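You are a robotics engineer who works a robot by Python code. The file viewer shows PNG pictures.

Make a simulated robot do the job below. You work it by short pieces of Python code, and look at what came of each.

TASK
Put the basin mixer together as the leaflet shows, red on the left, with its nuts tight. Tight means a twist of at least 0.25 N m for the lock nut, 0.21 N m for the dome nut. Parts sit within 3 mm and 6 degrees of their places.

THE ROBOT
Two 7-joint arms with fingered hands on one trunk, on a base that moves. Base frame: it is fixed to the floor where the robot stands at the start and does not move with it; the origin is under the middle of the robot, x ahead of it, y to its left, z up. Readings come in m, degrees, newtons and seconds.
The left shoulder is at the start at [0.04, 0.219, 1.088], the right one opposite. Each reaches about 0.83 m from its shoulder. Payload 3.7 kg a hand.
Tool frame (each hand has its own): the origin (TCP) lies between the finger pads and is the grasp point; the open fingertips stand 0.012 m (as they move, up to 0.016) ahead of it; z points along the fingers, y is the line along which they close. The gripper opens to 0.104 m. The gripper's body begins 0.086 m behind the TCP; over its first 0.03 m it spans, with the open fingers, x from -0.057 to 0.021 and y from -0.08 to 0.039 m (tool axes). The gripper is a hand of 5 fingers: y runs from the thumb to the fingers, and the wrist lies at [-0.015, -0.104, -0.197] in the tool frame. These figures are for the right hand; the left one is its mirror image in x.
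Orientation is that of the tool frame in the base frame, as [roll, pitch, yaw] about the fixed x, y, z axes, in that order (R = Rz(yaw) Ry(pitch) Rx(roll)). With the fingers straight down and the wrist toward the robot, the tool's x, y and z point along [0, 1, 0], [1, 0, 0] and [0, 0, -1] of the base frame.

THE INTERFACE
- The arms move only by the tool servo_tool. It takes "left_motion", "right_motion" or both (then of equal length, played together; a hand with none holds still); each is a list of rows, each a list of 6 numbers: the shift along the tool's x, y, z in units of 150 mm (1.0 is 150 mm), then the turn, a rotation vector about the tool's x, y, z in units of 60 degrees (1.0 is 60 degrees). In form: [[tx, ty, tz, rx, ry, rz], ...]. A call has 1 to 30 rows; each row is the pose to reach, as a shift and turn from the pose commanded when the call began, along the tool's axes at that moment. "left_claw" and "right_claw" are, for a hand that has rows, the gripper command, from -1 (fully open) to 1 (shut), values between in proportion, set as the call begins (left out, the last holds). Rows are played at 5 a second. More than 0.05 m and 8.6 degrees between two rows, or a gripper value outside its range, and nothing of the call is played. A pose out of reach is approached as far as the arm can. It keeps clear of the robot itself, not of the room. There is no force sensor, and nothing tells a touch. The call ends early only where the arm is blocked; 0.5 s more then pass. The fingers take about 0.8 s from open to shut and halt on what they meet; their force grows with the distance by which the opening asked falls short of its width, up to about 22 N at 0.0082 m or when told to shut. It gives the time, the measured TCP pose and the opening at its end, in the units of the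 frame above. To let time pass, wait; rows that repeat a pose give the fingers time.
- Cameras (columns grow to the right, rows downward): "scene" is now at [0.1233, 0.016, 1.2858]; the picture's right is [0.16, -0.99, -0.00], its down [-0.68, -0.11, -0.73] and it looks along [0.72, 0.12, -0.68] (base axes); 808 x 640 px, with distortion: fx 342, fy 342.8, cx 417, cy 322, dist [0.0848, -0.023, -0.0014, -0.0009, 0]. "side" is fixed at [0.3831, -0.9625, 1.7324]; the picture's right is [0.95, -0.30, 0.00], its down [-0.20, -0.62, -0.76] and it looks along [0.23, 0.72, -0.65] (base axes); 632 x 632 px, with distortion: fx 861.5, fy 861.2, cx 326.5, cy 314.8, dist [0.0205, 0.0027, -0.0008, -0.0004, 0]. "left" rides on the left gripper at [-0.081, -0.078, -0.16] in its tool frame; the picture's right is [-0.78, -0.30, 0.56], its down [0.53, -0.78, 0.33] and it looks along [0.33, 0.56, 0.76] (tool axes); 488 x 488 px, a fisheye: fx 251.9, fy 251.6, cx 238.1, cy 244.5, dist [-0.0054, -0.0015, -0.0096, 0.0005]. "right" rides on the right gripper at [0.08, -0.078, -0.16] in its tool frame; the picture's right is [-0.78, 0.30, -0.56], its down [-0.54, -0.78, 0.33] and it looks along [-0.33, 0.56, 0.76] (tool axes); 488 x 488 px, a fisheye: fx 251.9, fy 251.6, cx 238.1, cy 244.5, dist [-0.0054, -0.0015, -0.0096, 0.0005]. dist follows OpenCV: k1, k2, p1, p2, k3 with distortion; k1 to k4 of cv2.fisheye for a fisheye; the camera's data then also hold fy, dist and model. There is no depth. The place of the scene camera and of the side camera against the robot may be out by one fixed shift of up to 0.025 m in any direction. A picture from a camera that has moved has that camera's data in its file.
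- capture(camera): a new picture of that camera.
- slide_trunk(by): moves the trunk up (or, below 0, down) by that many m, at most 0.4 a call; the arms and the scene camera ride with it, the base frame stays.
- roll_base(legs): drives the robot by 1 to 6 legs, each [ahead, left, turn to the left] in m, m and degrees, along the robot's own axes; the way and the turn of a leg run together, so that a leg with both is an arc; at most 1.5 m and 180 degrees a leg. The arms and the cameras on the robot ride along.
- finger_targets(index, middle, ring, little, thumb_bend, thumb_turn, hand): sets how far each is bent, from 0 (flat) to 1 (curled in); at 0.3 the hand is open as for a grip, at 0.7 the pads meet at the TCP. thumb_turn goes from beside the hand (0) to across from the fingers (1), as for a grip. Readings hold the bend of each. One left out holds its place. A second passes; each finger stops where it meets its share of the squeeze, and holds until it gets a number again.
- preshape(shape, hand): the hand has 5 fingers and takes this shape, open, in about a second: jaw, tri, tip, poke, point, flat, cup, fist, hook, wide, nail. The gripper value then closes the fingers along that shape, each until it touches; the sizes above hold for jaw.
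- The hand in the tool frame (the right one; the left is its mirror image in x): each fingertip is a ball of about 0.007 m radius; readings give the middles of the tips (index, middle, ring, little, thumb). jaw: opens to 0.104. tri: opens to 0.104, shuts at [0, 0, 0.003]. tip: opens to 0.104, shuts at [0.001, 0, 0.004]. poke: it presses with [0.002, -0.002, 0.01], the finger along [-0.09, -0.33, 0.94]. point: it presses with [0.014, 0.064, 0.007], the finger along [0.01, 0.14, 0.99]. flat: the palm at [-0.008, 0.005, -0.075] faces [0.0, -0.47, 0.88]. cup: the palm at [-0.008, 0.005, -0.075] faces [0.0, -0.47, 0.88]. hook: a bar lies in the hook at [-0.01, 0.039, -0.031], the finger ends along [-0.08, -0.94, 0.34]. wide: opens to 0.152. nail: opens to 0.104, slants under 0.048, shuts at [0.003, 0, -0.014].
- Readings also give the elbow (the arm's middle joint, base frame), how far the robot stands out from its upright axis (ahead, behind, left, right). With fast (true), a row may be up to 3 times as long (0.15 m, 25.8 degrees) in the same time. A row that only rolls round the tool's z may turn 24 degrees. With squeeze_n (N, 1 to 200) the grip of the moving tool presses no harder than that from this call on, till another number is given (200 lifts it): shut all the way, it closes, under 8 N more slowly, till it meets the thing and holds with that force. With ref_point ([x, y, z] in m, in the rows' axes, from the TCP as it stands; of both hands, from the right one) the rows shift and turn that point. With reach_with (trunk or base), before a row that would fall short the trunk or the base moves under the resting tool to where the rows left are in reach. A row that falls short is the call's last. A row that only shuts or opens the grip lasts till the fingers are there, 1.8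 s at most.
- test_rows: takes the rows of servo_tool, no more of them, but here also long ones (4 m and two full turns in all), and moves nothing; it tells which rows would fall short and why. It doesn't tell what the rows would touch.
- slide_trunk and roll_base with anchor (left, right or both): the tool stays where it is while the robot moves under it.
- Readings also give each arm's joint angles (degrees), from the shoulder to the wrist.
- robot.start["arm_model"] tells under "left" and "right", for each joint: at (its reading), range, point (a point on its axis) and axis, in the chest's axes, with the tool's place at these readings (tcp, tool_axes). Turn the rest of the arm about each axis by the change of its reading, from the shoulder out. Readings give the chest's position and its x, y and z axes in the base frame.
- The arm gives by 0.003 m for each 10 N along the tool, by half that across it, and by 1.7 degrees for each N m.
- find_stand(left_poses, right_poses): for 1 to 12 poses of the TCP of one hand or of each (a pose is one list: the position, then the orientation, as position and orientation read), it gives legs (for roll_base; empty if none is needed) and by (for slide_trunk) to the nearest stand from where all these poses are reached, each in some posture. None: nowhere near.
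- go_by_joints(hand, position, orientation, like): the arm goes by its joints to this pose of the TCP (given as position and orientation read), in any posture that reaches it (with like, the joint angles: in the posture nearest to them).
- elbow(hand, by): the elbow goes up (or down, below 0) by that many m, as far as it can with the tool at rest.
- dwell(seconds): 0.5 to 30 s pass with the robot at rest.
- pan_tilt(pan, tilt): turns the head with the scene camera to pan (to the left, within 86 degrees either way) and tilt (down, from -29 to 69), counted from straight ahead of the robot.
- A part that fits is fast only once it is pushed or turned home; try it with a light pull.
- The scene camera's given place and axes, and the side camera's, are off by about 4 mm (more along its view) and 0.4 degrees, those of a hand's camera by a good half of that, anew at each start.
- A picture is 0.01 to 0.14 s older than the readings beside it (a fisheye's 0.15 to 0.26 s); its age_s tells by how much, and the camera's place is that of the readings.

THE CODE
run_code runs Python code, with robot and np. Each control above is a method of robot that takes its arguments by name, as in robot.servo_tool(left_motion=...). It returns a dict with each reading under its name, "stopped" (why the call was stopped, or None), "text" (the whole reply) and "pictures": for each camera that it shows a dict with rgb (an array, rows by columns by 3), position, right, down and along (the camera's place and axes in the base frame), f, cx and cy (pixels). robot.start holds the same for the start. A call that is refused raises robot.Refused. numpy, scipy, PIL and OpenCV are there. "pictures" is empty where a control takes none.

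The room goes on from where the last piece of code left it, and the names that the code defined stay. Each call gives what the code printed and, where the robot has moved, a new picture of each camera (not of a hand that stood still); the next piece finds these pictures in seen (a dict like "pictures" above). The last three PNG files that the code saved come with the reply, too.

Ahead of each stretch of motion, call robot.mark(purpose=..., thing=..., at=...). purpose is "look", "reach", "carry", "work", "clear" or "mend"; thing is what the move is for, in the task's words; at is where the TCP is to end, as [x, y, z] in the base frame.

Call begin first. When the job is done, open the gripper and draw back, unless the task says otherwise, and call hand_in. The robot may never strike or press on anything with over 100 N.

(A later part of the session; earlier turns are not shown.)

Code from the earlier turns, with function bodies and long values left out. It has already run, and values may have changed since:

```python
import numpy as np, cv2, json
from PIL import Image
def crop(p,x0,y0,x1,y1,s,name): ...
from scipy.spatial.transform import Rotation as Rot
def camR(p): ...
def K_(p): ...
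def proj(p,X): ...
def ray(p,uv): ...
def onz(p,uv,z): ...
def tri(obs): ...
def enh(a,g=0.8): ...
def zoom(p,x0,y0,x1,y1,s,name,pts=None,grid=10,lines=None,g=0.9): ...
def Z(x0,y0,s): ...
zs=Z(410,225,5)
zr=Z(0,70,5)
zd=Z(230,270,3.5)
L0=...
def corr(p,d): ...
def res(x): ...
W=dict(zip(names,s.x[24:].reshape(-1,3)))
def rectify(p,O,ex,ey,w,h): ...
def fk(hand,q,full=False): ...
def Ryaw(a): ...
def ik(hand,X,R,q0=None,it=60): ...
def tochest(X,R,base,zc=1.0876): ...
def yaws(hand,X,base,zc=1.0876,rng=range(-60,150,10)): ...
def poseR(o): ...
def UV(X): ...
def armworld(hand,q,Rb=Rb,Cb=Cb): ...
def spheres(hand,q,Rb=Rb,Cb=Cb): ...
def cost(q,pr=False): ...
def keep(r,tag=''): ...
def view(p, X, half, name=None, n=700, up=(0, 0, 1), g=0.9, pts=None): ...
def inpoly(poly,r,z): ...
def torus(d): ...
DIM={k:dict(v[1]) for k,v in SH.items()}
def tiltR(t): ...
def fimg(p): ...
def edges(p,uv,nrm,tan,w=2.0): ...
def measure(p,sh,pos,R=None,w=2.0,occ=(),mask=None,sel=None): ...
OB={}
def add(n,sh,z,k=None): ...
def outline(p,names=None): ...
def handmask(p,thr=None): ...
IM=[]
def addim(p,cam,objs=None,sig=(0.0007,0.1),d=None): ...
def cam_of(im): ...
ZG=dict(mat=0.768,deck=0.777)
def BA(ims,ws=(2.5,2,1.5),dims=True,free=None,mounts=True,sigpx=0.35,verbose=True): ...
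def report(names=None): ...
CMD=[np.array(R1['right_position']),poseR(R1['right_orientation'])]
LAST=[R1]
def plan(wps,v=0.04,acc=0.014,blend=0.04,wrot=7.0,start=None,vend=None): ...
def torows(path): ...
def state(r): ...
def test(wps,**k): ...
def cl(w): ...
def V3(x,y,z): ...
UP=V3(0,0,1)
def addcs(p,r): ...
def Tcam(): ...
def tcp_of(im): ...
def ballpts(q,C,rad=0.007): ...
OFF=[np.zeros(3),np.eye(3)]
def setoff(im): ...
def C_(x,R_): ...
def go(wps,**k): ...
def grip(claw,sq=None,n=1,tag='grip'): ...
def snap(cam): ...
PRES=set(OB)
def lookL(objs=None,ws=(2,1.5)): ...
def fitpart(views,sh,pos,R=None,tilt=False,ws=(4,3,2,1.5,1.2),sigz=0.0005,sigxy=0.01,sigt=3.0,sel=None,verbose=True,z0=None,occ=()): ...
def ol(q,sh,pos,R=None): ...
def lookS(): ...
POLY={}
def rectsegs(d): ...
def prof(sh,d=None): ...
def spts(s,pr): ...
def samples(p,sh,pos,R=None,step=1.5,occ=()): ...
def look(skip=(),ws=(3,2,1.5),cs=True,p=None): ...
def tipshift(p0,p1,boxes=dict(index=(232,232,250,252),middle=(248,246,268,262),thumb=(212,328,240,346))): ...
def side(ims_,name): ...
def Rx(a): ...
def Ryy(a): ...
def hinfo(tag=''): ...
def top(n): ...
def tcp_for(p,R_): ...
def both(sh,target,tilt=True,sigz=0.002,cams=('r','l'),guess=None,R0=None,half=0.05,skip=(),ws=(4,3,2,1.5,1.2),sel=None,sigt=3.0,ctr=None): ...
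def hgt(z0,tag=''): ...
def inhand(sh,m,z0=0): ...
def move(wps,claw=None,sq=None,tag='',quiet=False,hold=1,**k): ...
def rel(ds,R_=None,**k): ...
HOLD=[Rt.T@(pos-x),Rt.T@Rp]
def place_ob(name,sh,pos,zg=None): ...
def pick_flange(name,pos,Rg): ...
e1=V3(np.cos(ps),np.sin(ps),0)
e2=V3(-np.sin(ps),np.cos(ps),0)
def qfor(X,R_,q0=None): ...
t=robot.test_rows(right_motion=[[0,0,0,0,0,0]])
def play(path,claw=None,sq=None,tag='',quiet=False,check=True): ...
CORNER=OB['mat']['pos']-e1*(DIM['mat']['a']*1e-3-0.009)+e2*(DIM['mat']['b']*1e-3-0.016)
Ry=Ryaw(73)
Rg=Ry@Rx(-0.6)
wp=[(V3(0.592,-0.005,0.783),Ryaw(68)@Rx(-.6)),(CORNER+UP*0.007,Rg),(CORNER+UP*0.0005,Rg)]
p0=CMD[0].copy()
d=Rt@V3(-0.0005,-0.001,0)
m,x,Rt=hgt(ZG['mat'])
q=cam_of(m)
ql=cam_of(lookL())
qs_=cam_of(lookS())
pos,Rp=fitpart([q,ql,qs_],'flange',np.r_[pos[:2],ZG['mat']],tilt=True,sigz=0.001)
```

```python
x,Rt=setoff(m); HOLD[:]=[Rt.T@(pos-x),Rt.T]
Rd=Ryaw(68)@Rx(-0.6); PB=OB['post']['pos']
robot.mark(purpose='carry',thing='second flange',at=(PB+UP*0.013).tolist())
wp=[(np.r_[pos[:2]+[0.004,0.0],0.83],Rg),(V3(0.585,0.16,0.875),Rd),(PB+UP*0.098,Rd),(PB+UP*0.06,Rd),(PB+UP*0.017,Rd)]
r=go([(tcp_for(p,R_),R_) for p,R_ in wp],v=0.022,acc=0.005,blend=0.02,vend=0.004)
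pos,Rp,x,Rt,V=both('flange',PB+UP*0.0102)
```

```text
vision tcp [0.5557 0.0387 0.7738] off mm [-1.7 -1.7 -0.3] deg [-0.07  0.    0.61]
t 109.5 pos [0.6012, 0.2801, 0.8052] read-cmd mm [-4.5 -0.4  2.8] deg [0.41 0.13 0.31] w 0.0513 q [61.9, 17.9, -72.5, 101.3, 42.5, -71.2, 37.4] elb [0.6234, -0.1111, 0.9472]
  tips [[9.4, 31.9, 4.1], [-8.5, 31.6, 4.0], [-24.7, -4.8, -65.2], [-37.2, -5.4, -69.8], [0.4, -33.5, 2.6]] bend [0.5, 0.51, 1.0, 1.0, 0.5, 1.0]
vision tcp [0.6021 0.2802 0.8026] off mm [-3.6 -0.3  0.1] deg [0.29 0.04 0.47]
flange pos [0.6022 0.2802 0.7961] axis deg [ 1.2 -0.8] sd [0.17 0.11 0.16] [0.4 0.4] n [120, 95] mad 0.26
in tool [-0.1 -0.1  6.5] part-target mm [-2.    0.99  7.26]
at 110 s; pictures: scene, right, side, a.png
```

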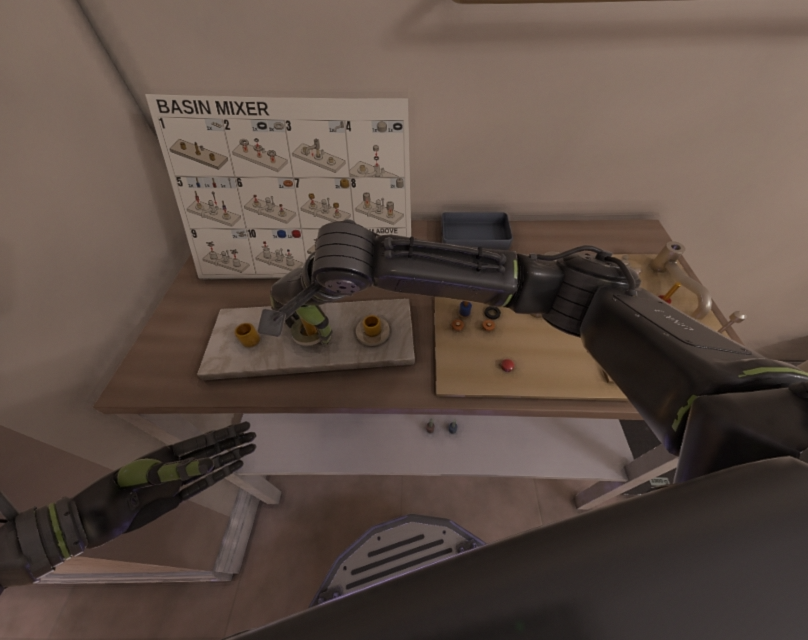

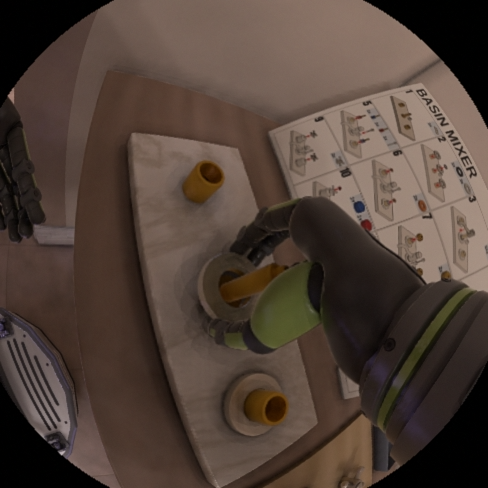

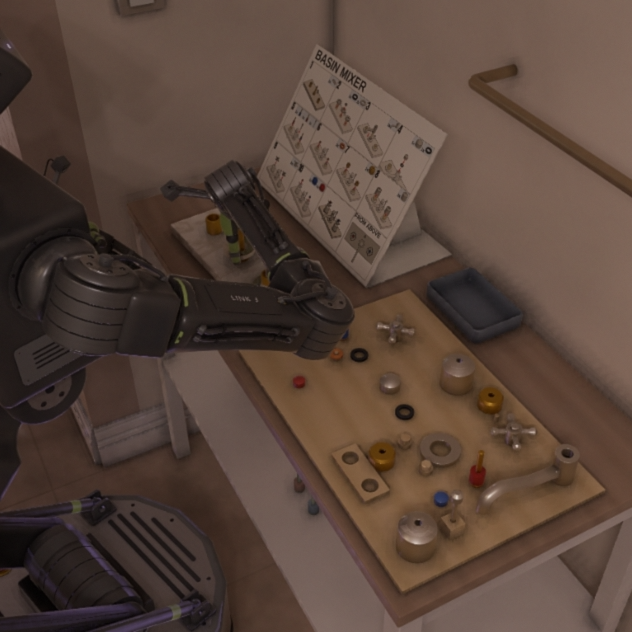

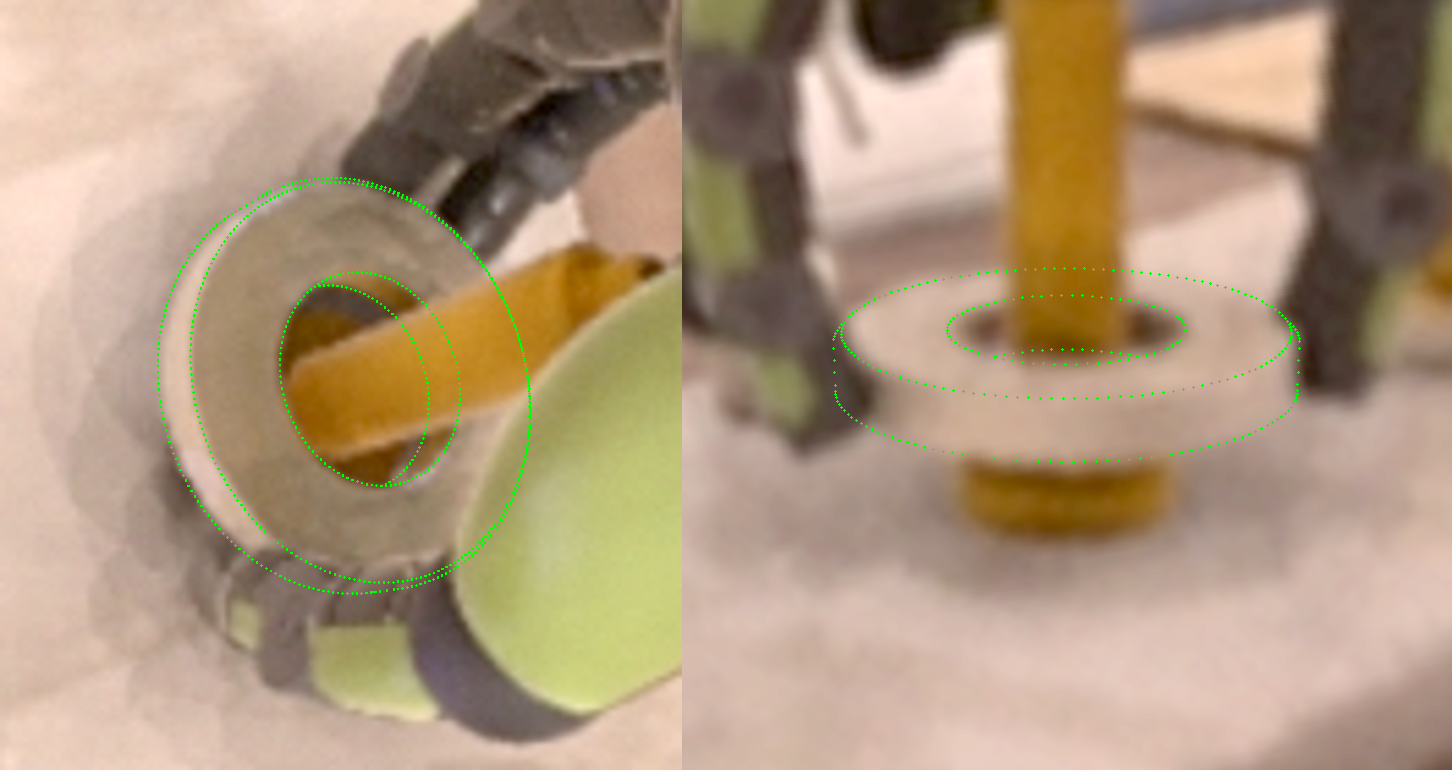

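```python
e=PB-pos; dz=ZG['deck']+0.012-x[2]
r=rel([e*[1,1,0]+UP*-0.003,np.r_[e[:2],dz]],v=0.004,acc=0.0015,blend=0.002,vend=0.002)
pos,Rp,x,Rt,V=both('flange',PB)
if abs(pos[2]-PB[2]-0.0055)<0.0025:
    robot.mark(purpose='clear',thing='second flange',at=(x+UP*0.09).tolist())
    r=play([(CMD[0]+UP*0.0005,CMD[1])]*2,claw=cl(0.064),sq=4)
    ql=cam_of(lookL()); view(ql,PB+UP*0.01,0.05,'b.png',600,g=0.8); fitpart([ql,cam_of(look())],'flange',PB,tilt=True,sigz=0.002,occ=[('post',PB)])
```

```text
t 111.0 pos [0.6036, 0.2795, 0.792] read-cmd mm [-4.1 -0.   1.5] deg [0.41 0.13 0.41] w 0.0513 q [60.7, 18.2, -73.0, 100.5, 41.6, -69.7, 36.8] elb [0.6223, -0.1127, 0.9432]
  tips [[9.4, 31.9, 4.1], [-8.5, 31.6, 4.0], [-24.7, -4.8, -65.2], [-37.2, -5.4, -69.8], [0.4, -33.5, 2.6]] bend [0.5, 0.51, 1.0, 1.0, 0.5, 1.0]
vision tcp [0.6036 0.2789 0.7921] off mm [-4.1 -0.6  1.7] deg [0.33 0.05 0.53]
flange pos [0.6037 0.2789 0.7856] axis deg [ 0.8 -1.7] sd [0.22 0.15 0.21] [0.7 0.5] n [83, 76] mad 0.3
in tool [-0.1 -0.   6.5] part-target mm [-0.45 -0.25  7.  ]
t 112.5 pos [0.6024, 0.2788, 0.7934] read-cmd mm [-5.3 -0.7  2.4] deg [0.38 0.04 0.31] w 0.0651 q [60.7, 18.2, -73.1, 100.6, 41.5, -69.8, 36.9] elb [0.6223, -0.1127, 0.9432]
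  tips [[9.1, 39.1, 3.4], [-9.3, 39.8, 4.2], [-24.7, -6.6, -56.2], [-36.4, -7.7, -62.4], [-0.1, -39.8, 3.0]] bend [0.45, 0.45, 0.96, 0.96, 0.45, 0.99]
flange pos [0.6042 0.2794 0.7792] axis deg [-0.3 -1.6] sd [0.21 0.17 0.22] [0.8 0.5] n [84, 79] mad 0.26
at 113 s; pictures: scene, right, side, a.png, b.png
```

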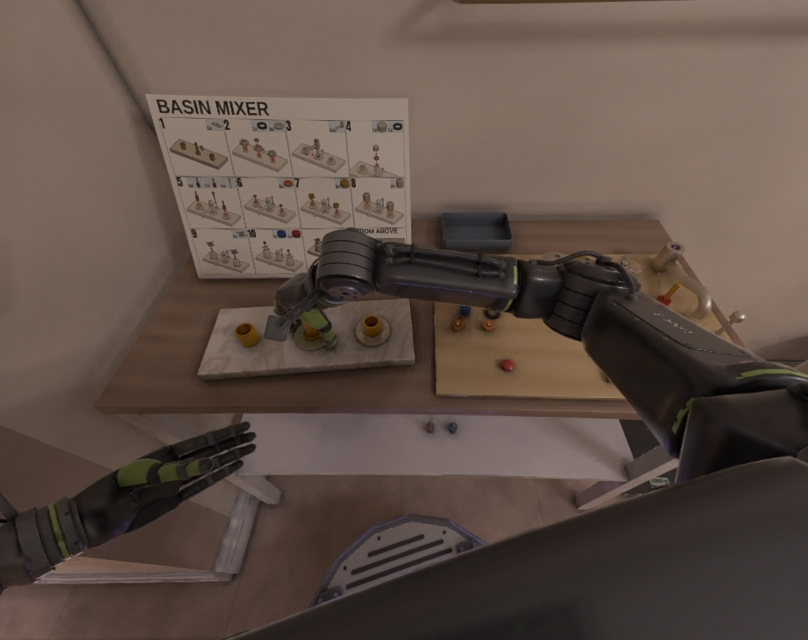

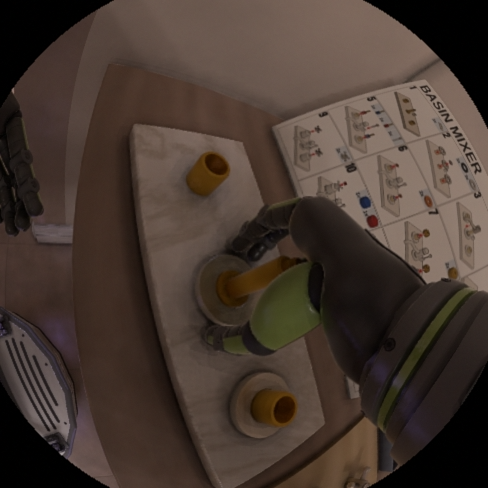

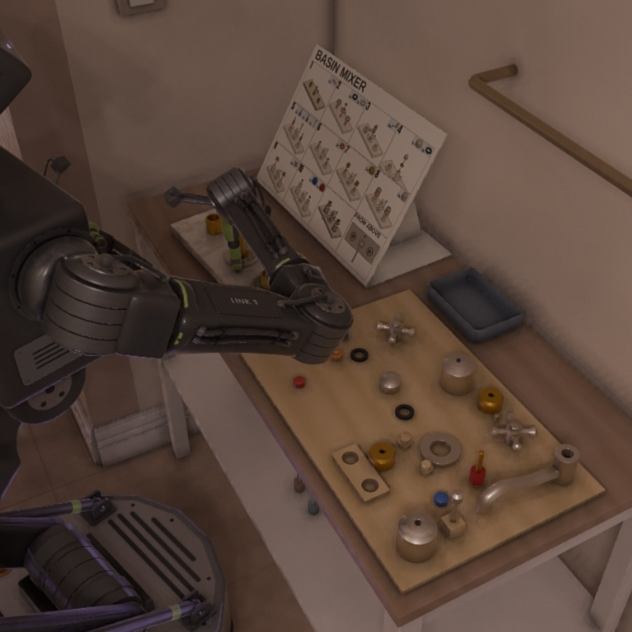

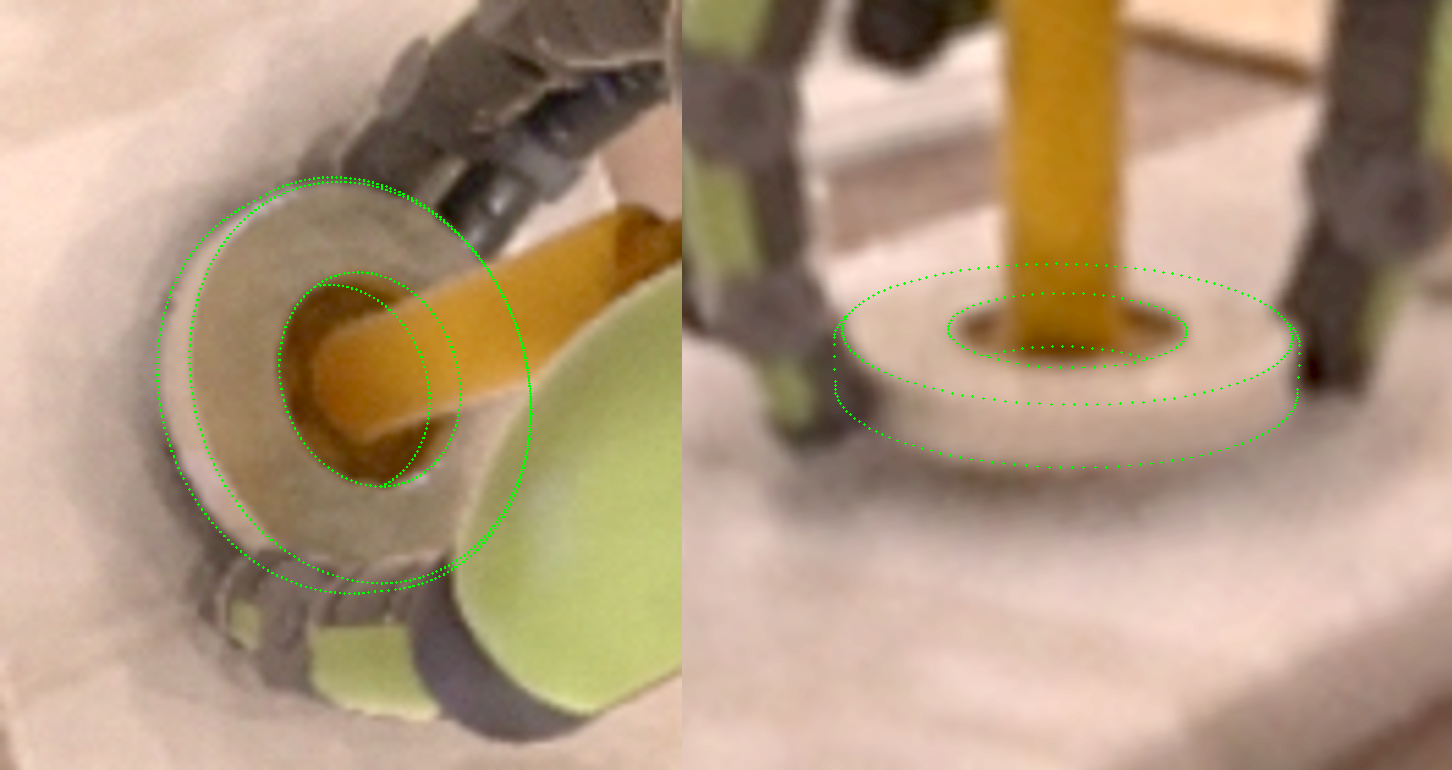

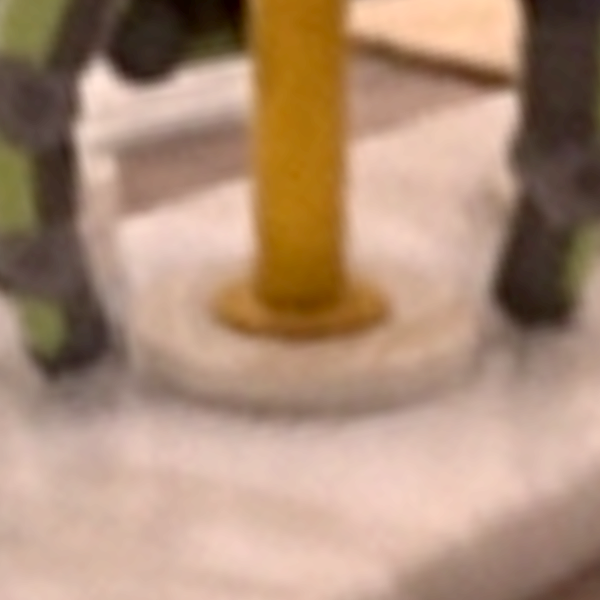

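```python
place_ob('fC','flange',PB,'deck')
c0,c1,cr0,cr1,cl0,csd=[cam_of(IM[i]) for i in(0,4,3,7,2,1)]
z7=Z(10,230,4.5); z4=Z(220,230,3)
pegA=tri([(c0,zs(763,398)),(cr0,zr(866,694)),(cr1,z7(856,890)),(csd,zd(615,585))]); pegB=tri([(c0,zs(893,396)),(cr0,zr(985,748)),(cr1,z7(950,944)),(csd,zd(686,679))]); print(pegA,pegB)
for k in('rod','h1','h2'): W[k]=tri([(dict(scene=c0,right=cr0,left=cl0,side=csd)[c],uv) for c,uv in L0[k].items()])[0]; print(k,W[k])
blk=[tri([(c0,zs(*a)),(cr0,zr(*b)),(csd,zd(*c))])[0] for a,b,c in[((740,519),(741,806),(440,607)),((769,590),(712,888),(356,643)),((1016,586),(936,986),(474,806)),((975,511),(958,905),(559,762))]]; print(np.array(blk))
sptip=tri([(c0,zs(1100,360)),(csd,zd(885,848)),(cr1,z7(1125,985))]); print('spout tip',sptip)
sptop=tri([(c0,zs(1103,262)),(csd,zd(935,765)),(cr1,z7(1195,960))]); print('spout bend',sptop)
rodb=tri([(c0,zs(1163,412)),(csd,zd(781,877)),(cr0,zr(1176,888)),(cr1,z7(1080,1064))]); print('rod hole',rodb)
print('small peg',tri([(c0,zs(706,224)),(csd,zd(934,510)),(cr0,zr(996,484))]))
zm=ZG['mat']
FIX=[('pegA',pegA[0][:2],.010,pegA[0][2]),('pegB',pegB[0][:2],.010,pegB[0][2]),('rodblk',rodb[0][:2],.018,rodb[0][2])]
bc=np.mean(blk,0); bd=(blk[2]+blk[3]-blk[0]-blk[1])/2
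FIX+=[('block',(bc+bd*t)[:2],.021,bc[2]) for t in(-.33,0,.33)]
EXTRA={'rod':[(W['rod'][:2],.009,W['rod'][2]+.009)],'h1':[(W['h1'][:2],.031,W['h1'][2]+.002)],'h2':[(W['h2'][:2],.031,W['h2'][2]+.002)],
 'tube':[((OB['sp']['pos']*(1-t)+sptip[0]*t)[:2],.008,sptop[0][2]+.008) for t in np.linspace(.1,1,10)]}
def obstacles(skip=()):
    L=list(FIX)+[(k,)+o for k,v in EXTRA.items() if k not in skip for o in v]
    for n in PRES:
        o=OB[n]
        if n in skip or o['sh'] in POLY: continue
        pr=prof(o['sh'])
        if o['sh'] in('cart','post'):
            d=DIM[o['sh']]; L+=[(n,o['pos'][:2],d['r']*1e-3,o['pos'][2]+d['h']*1e-3),(n,o['pos'][:2],.004,o['pos'][2]+d['H']*1e-3)]
        else: L.append((n,o['pos'][:2],pr[:,0].max(),o['pos'][2]+pr[:,1].max()+(.005 if o['sh']=='washer' else 0)))
    return L
def handsph(shape,w):
    t=w*500+7; ch=[]
    cur=lambda x,dz,dy=0:[(x,20+dy,-85,9),(x,24+dy,-37+dz,7.5),(x,-2,-41+dz,7.5),(x,-6,-60+dz,7)]
    if shape in('tri','tip'):
        for x in((9,-9) if shape=='tri' else (0,)): ch.append([(x,t,4.7,6.5),(x,t+9.5-max(0,t-34)*.35,-9,8.5),(x,47+(t-34)*.45,-36,8.5),(x,25,-85,10)])
        ch.append([(0,-t,4.7,7),(0,-t-9+max(0,t-34)*.3,-15,9.5),(0,-44-(t-34)*.45,-52,11),(2,-38,-72,17)])
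    else:
        zt=np.interp(w,[.048,.06,.104],[-13.5,-4.5,3.5])
        ch.append([(0,t,zt,6.5),(0,t+12,zt-9,8.5),(3,57+(t-34)*.4,-42,8.5),(8,25,-85,10)]); ch.append([(0,-t,zt,7),(0,-t-16,zt-13,9.5),(0,-46-(t-34)*.4,-60,11),(2,-38,-75,17)])
    if shape!='tri': ch.append(cur(-9,6,3))
    ch+=[cur(-25,0),cur(-41,-8,-4)]
    pts=[np.array(a)*(1-f)+np.array(b)*f for c in ch for a,b in zip(c[:-1],c[1:]) for f in np.linspace(0,1,5)]
    pts+=[(x,y,-97-max(0,-y)*.5,20) for x in(-37,-18,1) for y in(-45,-20,0,20)]+[(80,-82,-165,30)]
    return np.array(pts)*1e-3
def clear(shape,w,X,R_,skip=()):
    H=handsph(shape,w); C=H[:,:3]@R_.T+X; best=(9,'')
    for n,c,rad,zt in obstacles(skip):
        dr=np.linalg.norm(C[:,:2]-c,axis=1)-rad; dz=C[:,2]-zt
        d=(np.where((dr>0)&(dz>0),np.hypot(dr,dz),np.maximum(dr,dz))-H[:,3]).min(); best=min(best,(round(d*1e3,1),n))
    return best
def scan(shape,w,X,skip,yaws=range(-20,131,10),Rf=np.eye(3)):
    for a in yaws:
        q_,e=qfor(X,Ryaw(a)@Rf,q0=[45,45,-50,110,50,-65,20]); print(a,clear(shape,w,X,Ryaw(a)@Rf,skip),'ok' if e<1e-3 else 'OUT',q_.round(0))
scan('tri',0.062,OB['f3']['pos']+UP*0.012,['f3'])
```

```text
(array([ 0.7311, -0.2176,  0.7829]), [array([-0. ,  0.2]), array([ 0.2, -0.2]), array([ 0.1, -0. ]), array([-0.2,  0. ])]) (array([ 0.7412, -0.2722,  0.7829]), [array([-0.3, -0. ]), array([-0.2,  0.2]), array([0.1, 0.3]), array([ 0.6, -0.2])])
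rod [ 0.7353 -0.3757  0.8412]
h1 [0.7989 0.0031 0.7945]
h2 [ 0.8813 -0.2562  0.7949]
[[ 0.661  -0.2005  0.7743]
 [ 0.624  -0.2072  0.7727]
 [ 0.6403 -0.3011  0.7745]
 [ 0.6769 -0.2936  0.7779]]
spout tip (array([ 0.7827, -0.3686,  0.7809]), [array([ 0.7, -0. ]), array([ 0.5, -0.5]), array([-0.6, -0.2])])
spout bend (array([ 0.8048, -0.3611,  0.8161]), [array([0.5, 0.6]), array([ 2.2, -1.8]), array([-1.1,  0.5])])
rod hole (array([ 0.7354, -0.3749,  0.7897]), [array([-0.2,  0.7]), array([-0.1, -0.2]), array([ 0.6, -0.5]), array([-0.1,  0.1])])
small peg (array([ 0.879 , -0.2133,  0.7751]), [array([ 0. , -0.6]), array([0.1, 0.4]), array([-0.4,  0.3])])
-20 (np.float64(-3.5), 'pegA') ok [ 11.  91. -34. 117.  39. -65.  92.]
-10 (np.float64(3.1), 'pegA') ok [  9.  96. -37. 117.  40. -53.  87.]
0 (9, '') ok [ 10.  99. -40. 116.  42. -42.  79.]
10 (np.float64(2.4), 'pegB') ok [ 11. 101. -43. 114.  46. -33.  67.]
20 (np.float64(-4.6), 'pegB') ok [ 12. 102. -45. 111.  57. -24.  49.]
30 (np.float64(-11.3), 'pegB') ok [ 10. 102. -44. 107.  78. -18.  20.]
40 (np.float64(-12.7), 'pegB') ok [ 16. 100. -48. 103. 104. -21. -15.]
50 (np.float64(-9.0), 'pegB') ok [ 22.  98. -51.  99. 120. -27. -40.]
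60 (np.float64(-2.4), 'pegB') ok [ 23.  96. -50.  94. 128. -36. -56.]
70 (np.float64(4.7), 'pegB') ok [ 23.  92. -47.  89. 130. -45. -68.]
80 (9, '') ok [ 24.  88. -43.  84. 129. -55. -76.]
90 (9, '') ok [ 26.  84. -41.  79. 125. -66. -83.]
100 (np.float64(7.7), 'cR') ok [ 30.  79. -40.  74. 121. -76. -90.]
110 (np.float64(4.1), 'pegA') ok [ 35.  75. -40.  70. 117. -86. -97.]
120 (np.float64(-3.4), 'pegA') ok [  40.   71.  -41.   66.  113.  -94. -105.]
130 (np.float64(-8.0), 'pegA') ok [  44.   68.  -43.   62.  108. -101. -113.]
at 113 s; pictures: none, as the robot has not moved
```

```python
def clear(shape,w,X,R_,skip=()):
    H=handsph(shape,w); C=H[:,:3]@R_.T+X; best=(99,'')
    for n,c,rad,zt in obstacles(skip):
        dr=np.linalg.norm(C[:,:2]-c,axis=1)-rad; dz=C[:,2]-zt
        d=(np.where((dr>0)&(dz>0),np.hypot(dr,dz),np.maximum(dr,dz))-H[:,3]).min(); best=min(best,(round(float(d)*1e3,1),n))
    return best
def pathclear(wps,shape,w,skip=(),**k):
    path=plan([C_(*p) for p in wps],v=0.008,acc=0.008,blend=k.get('blend',0.04)); cs=[clear(shape,w,p+OFF[0],R_,skip) for p,R_ in path]; i=int(np.argmin([c[0] for c in cs])); print('path clearance',cs[i],'at',path[i][0],i,len(path)); return cs[i][0]
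Ry=Ryaw(84); Rg=Ry@Rx(-0.6); FP=OB['f3']['pos'].copy()
wp=[(np.r_[x[:2],0.905],Rd),(V3(0.66,0.1,0.90),Ryaw(75)),(FP+V3(-.01,0.03,0.11),Ry),(FP+UP*0.028,Rg)]
pathclear(wp,'tri',0.064,['f3','fC'],blend=0.035)
robot.mark(purpose='reach',thing='third flange',at=(FP+UP*0.011).tolist())
r=go(wp,claw=cl(0.061),v=0.04,acc=0.012,vend=0.007,blend=0.035)
im=look(); x,Rt=setoff(im); q=cam_of(im); qs_=cam_of(lookS()); qd=cam_of(IM[5]); qd=dict(qd); qd['rgb']=snap('side')['rgb']; qd.pop('_f'); qd['mask']=handmask(qd)
pos,Rp=fitpart([q],'flange',FP); print('in tool',Rt.T@(pos-x))
zoom(q,130,180,330,420,4,'a.png',lines=[ol(q,'flange',pos)],grid=0,g=0.7)
```

```text
path clearance (9.7, 'post') at [0.6077 0.2795 0.7965] 0 89
t 118.0 pos [0.7767, -0.2441, 0.7939] read-cmd mm [-1.7  1.4  0.7] deg [-0.08 -0.    0.43] w 0.0615 q [37.5, 88.4, -53.5, 83.7, 128.3, -60.4, -77.3] elb [0.5106, -0.4376, 1.0742]
  tips [[9.4, 37.5, 4.1], [-9.4, 37.5, 3.9], [-25.7, -7.2, -54.5], [-37.5, -8.3, -62.7], [0.3, -37.8, 3.6]] bend [0.46, 0.47, 0.95, 0.96, 0.46, 1.0]
vision tcp [ 0.7781 -0.2479  0.7935] off mm [-0.3 -2.5  0.3] deg [-0.13  0.11  0.55]
flange pos [ 0.7748 -0.2451  0.766 ] axis deg [0. 0.] sd [0.17 0.17 0.31] [0. 0.] n [355] mad 0.34
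in tool [0.0036 0.0024 0.0275]
at 118 s; pictures: scene, right, side, a.png
```

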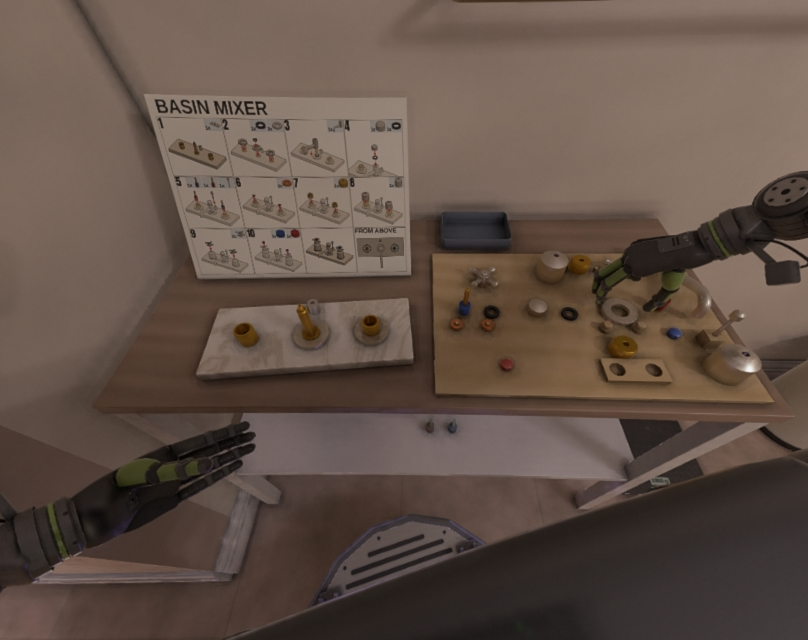

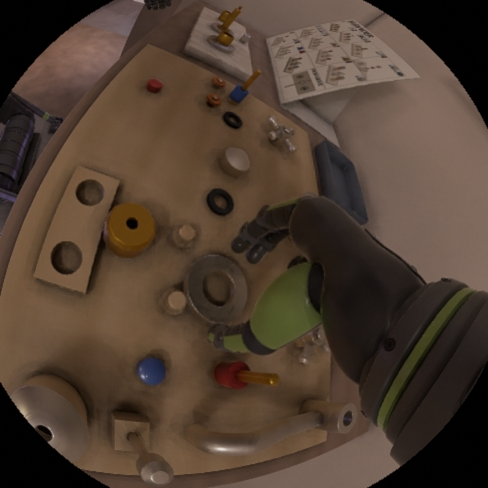

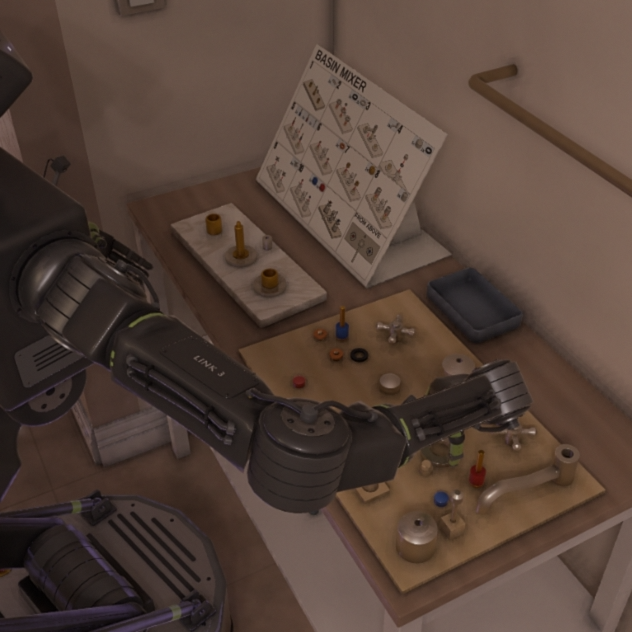

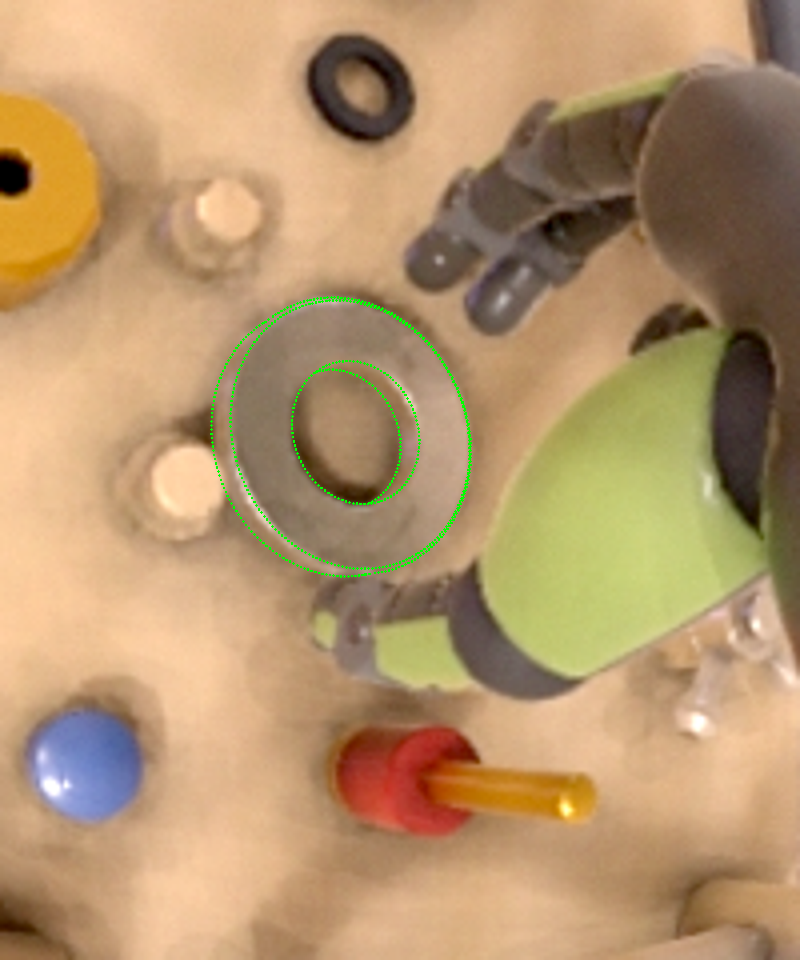

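```python
m2,pos=pick_flange('f3',pos,Rg)
qs_=cam_of(lookS()); x,Rt=tcp_of(m2); pos,Rp=fitpart([cam_of(m2),qs_],'flange',x+Rt@V3(0,-.001,.012),tilt=True,sigz=0.002); print(Rt.T@(pos-x))
```

```text
t 120.4 pos [0.7738, -0.2443, 0.7791] read-cmd mm [-1.3 -1.6  3.7] deg [-0.14  0.01  0.45] w 0.0541 q [36.1, 87.7, -54.5, 83.3, 129.4, -58.3, -79.0] elb [0.5156, -0.4352, 1.0691]
  tips [[8.7, 32.0, 3.7], [-9.3, 30.7, 3.6], [-25.7, -7.2, -54.5], [-36.5, -8.2, -62.2], [-0.3, -37.5, 3.2]] bend [0.51, 0.51, 0.95, 0.96, 0.47, 1.0]
 height 12.79 off [ 0.3 -1.8  3.4] [-0.29  0.15  0.48]
flange pos [ 0.7753 -0.2453  0.7657] axis deg [ 0. -0.] sd [0.23 0.19 0.36] [0. 0.] n [203] mad 0.36
lag 0.0030892495560495004 in tool [ 0.0001 -0.0009  0.013 ]
t 122.5 pos [0.7751, -0.2425, 0.7869] read-cmd mm [-0.   0.2  3. ] deg [-0.03  0.1   0.45] w 0.0515 q [36.4, 88.2, -54.1, 83.9, 129.5, -58.8, -78.5] elb [0.5095, -0.4365, 1.0755]
  tips [[9.0, 30.7, 4.5], [-9.3, 30.7, 3.6], [-24.9, -6.3, -61.9], [-36.4, -7.1, -66.6], [-0.3, -36.8, 2.0]] bend [0.51, 0.51, 0.99, 1.0, 0.48, 1.0]
 height 18.43 off [0.5 0.2 0.5] [-0.04  0.21  0.58]
flange pos [ 0.7764 -0.2426  0.7695] axis deg [-0.1 -1. ] sd [0.51 0.39 0.96] [0.7 0.8] n [197] mad 0.24
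in tool [-0.0008 -0.0003  0.0149]
flange pos [ 0.7742 -0.2442  0.7735] axis deg [1.2 1. ] sd [0.16 0.1  0.21] [0.4 0.4] n [186, 139] mad 0.27
[ 0.0012 -0.0021  0.0108]
at 123 s; pictures: scene, right, side, a.png
```

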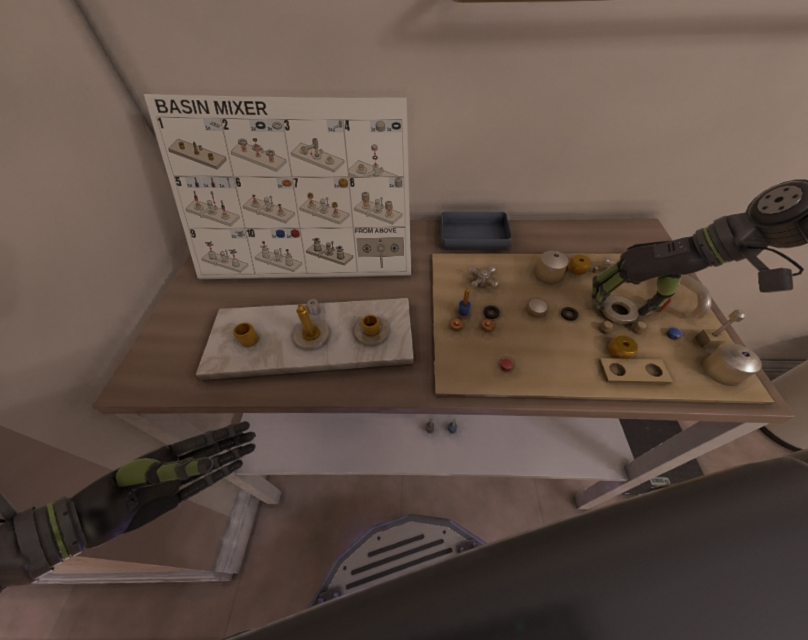

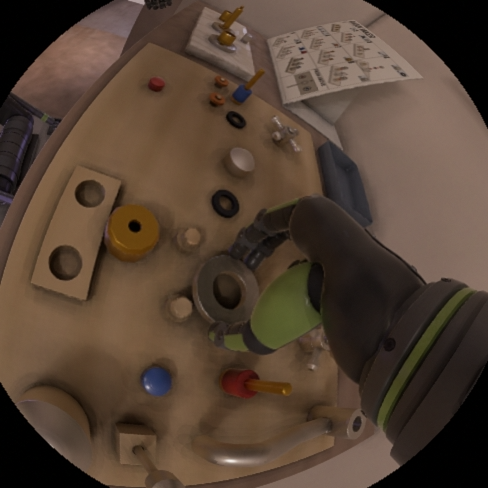

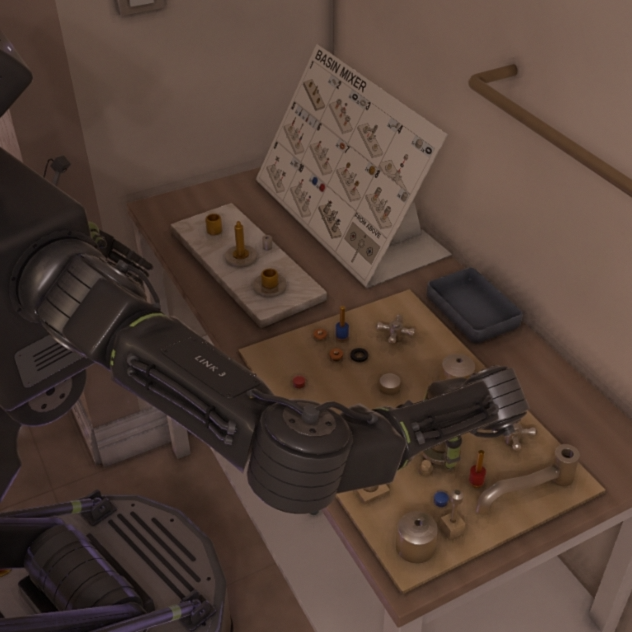

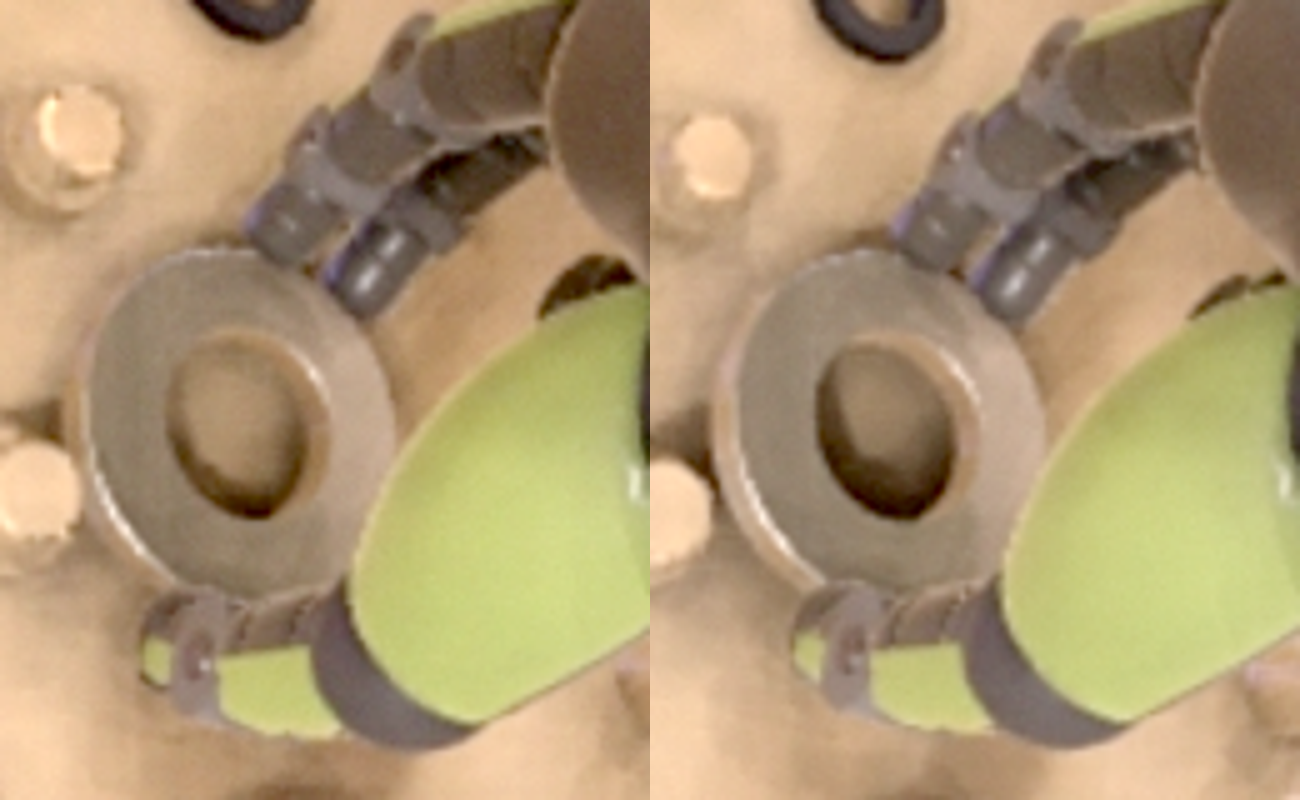

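```python
import inspect
setoff(m2)
x,Rt=tcp_of(m2)
HOLD[0]=V3(0.001,-0.0015,0.012); HOLD[1]=Rt.T
print(CORNER, x+Rt@HOLD[0])
zb=0.793
R1=Ryaw(73)@Rx(-0.6)
f0=x+Rt@HOLD[0]
wp=[(tcp_for(V3(f0[0]-0.003,f0[1]+0.002,zb),Rt),Rt),(tcp_for(V3(0.70,-0.15,zb),Rt),Rt),(tcp_for(V3(0.62,-0.07,zb),R1),R1),(tcp_for(V3(0.592,-0.005,zb-0.006),R1),R1),(tcp_for(V3(CORNER[0],CORNER[1],0.7669+0.008),R1),R1)]
for w_ in wp: print(w_[0])
pathclear(wp,'tri',0.06)
test([C_(*w_) for w_ in wp],v=0.014,acc=0.003)
p=snap('scene'); Image.fromarray(p['rgb']).resize((1616,1280),Image.BICUBIC).save('s.png')
```

```text
vision tcp [ 0.7756 -0.2424  0.7844] off mm [0.5 0.2 0.5] deg [-0.04  0.21  0.58]
[0.5572 0.0387 0.7669] [ 0.7744 -0.2437  0.7724]
[ 0.7726 -0.2404  0.805 ]
[ 0.7012 -0.1488  0.805 ]
[ 0.6214 -0.069   0.805 ]
[ 0.5934 -0.004   0.799 ]
[0.5586 0.0397 0.7869]
path clearance (10.0, 'pegA') at [ 0.73   -0.1866  0.8045] 10 48
31 rows: every row is in reach
right fingertips at the last pose, as now bent (base frame): [[0.556, 0.071, 0.785], [0.573, 0.066, 0.785], [0.577, 0.025, 0.85], [0.588, 0.02, 0.855], [0.544, 0.003, 0.785]]
at 123 s; pictures: scene, side, s.png
```

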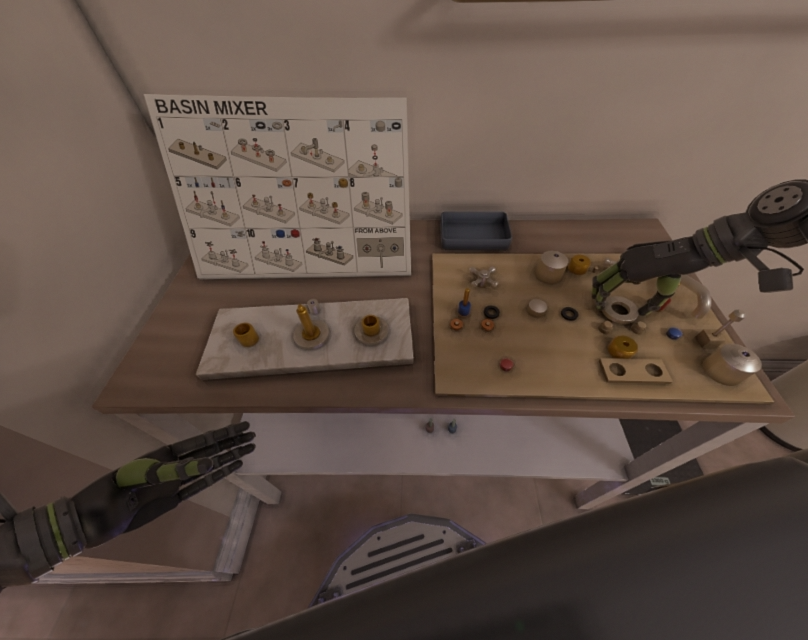

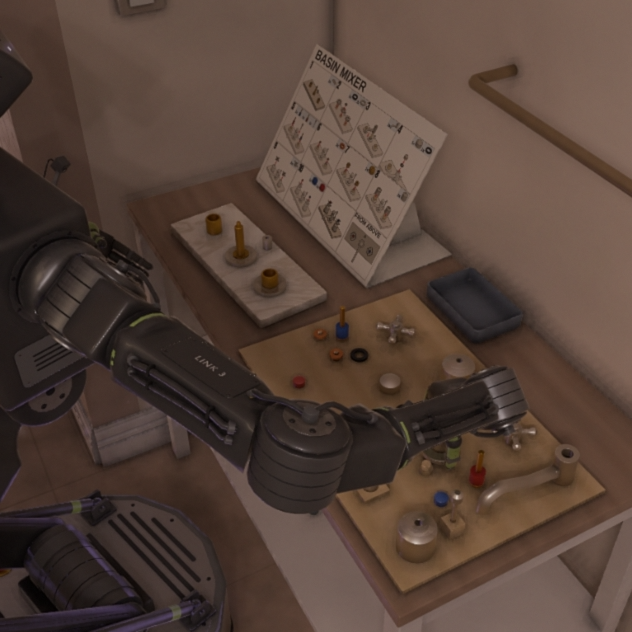

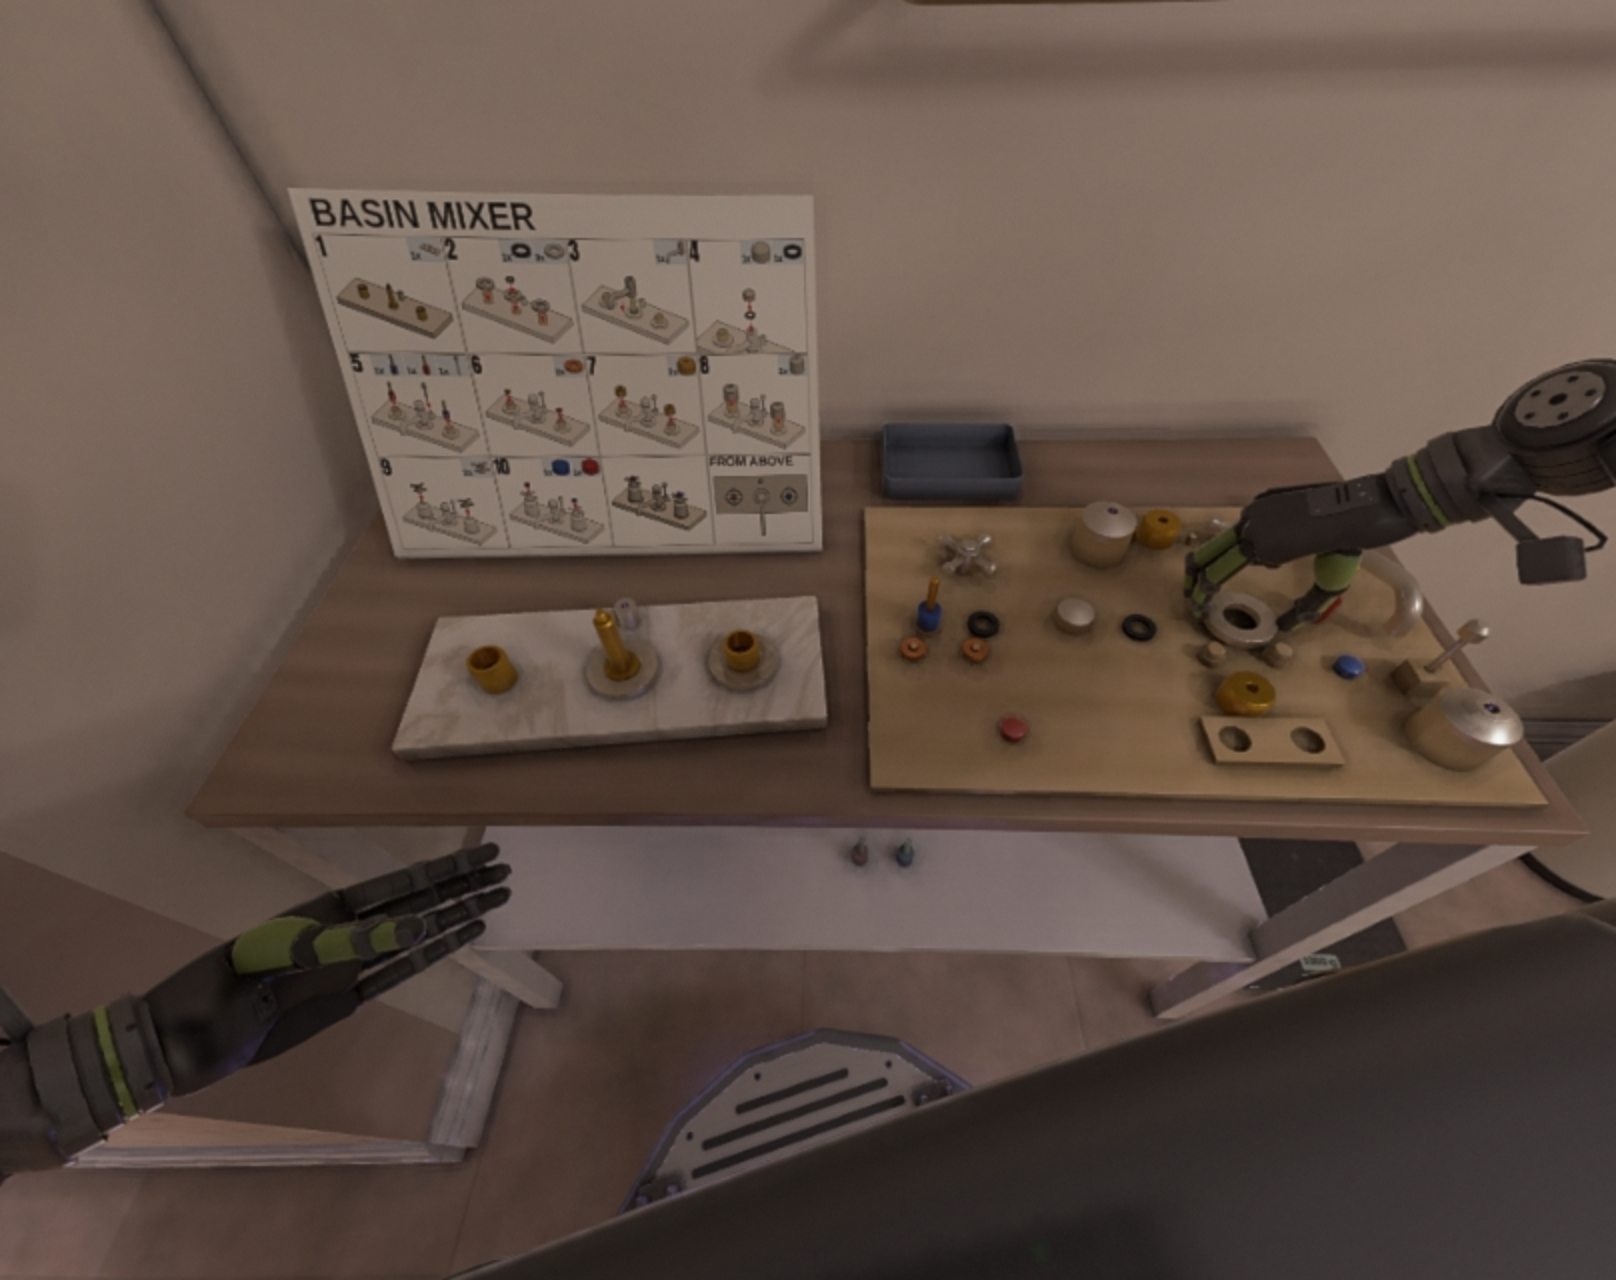

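```python
robot.mark(purpose='carry',thing='flange',at=[float(v) for v in wp[-1][0]])
r=go(wp,v=0.014,acc=0.003,blend=0.03)
m,x,Rt=hgt(0.7669); setoff(m)
pos,Rp=fitpart([cam_of(m),cam_of(lookS())],'flange',x+Rt@HOLD[0],tilt=True,sigz=0.002); print('in tool',Rt.T@(pos-x), 'vs corner',pos-CORNER)
side([zoom(m['p'],150,170,340,400,4,None,grid=0,g=0.6,lines=[ol(cam_of(m),'flange',pos,Rp)])],'a.png')
```

```text
t 130.1 pos [0.5544, 0.0381, 0.7892] read-cmd mm [-3.7 -1.3  2.8] deg [ 0.19 -0.07  0.58] w 0.0507 q [38.2, 62.3, -60.3, 141.7, 44.6, -62.2, 29.5] elb [0.5649, -0.358, 0.9665]
  tips [[9.0, 30.7, 4.5], [-9.3, 30.7, 3.6], [-24.9, -6.3, -61.9], [-36.7, -6.8, -66.6], [-0.3, -36.8, 2.0]] bend [0.51, 0.52, 1.0, 1.0, 0.5, 1.0]
 height 19.75 off [-1.7 -3.   0.2] [0.06 0.03 0.69]
vision tcp [0.5564 0.0365 0.7866] off mm [-1.7 -3.   0.2] deg [0.06 0.03 0.69]
flange pos [0.5565 0.0356 0.7735] axis deg [-3.1  0.4] sd [0.62 0.32 0.91] [0.8 1. ] n [129, 30] mad 0.17
in tool [-0.0003 -0.001   0.0131] vs corner [-0.0007 -0.0031  0.0066]
at 130 s; pictures: scene, right, side, a.png
```

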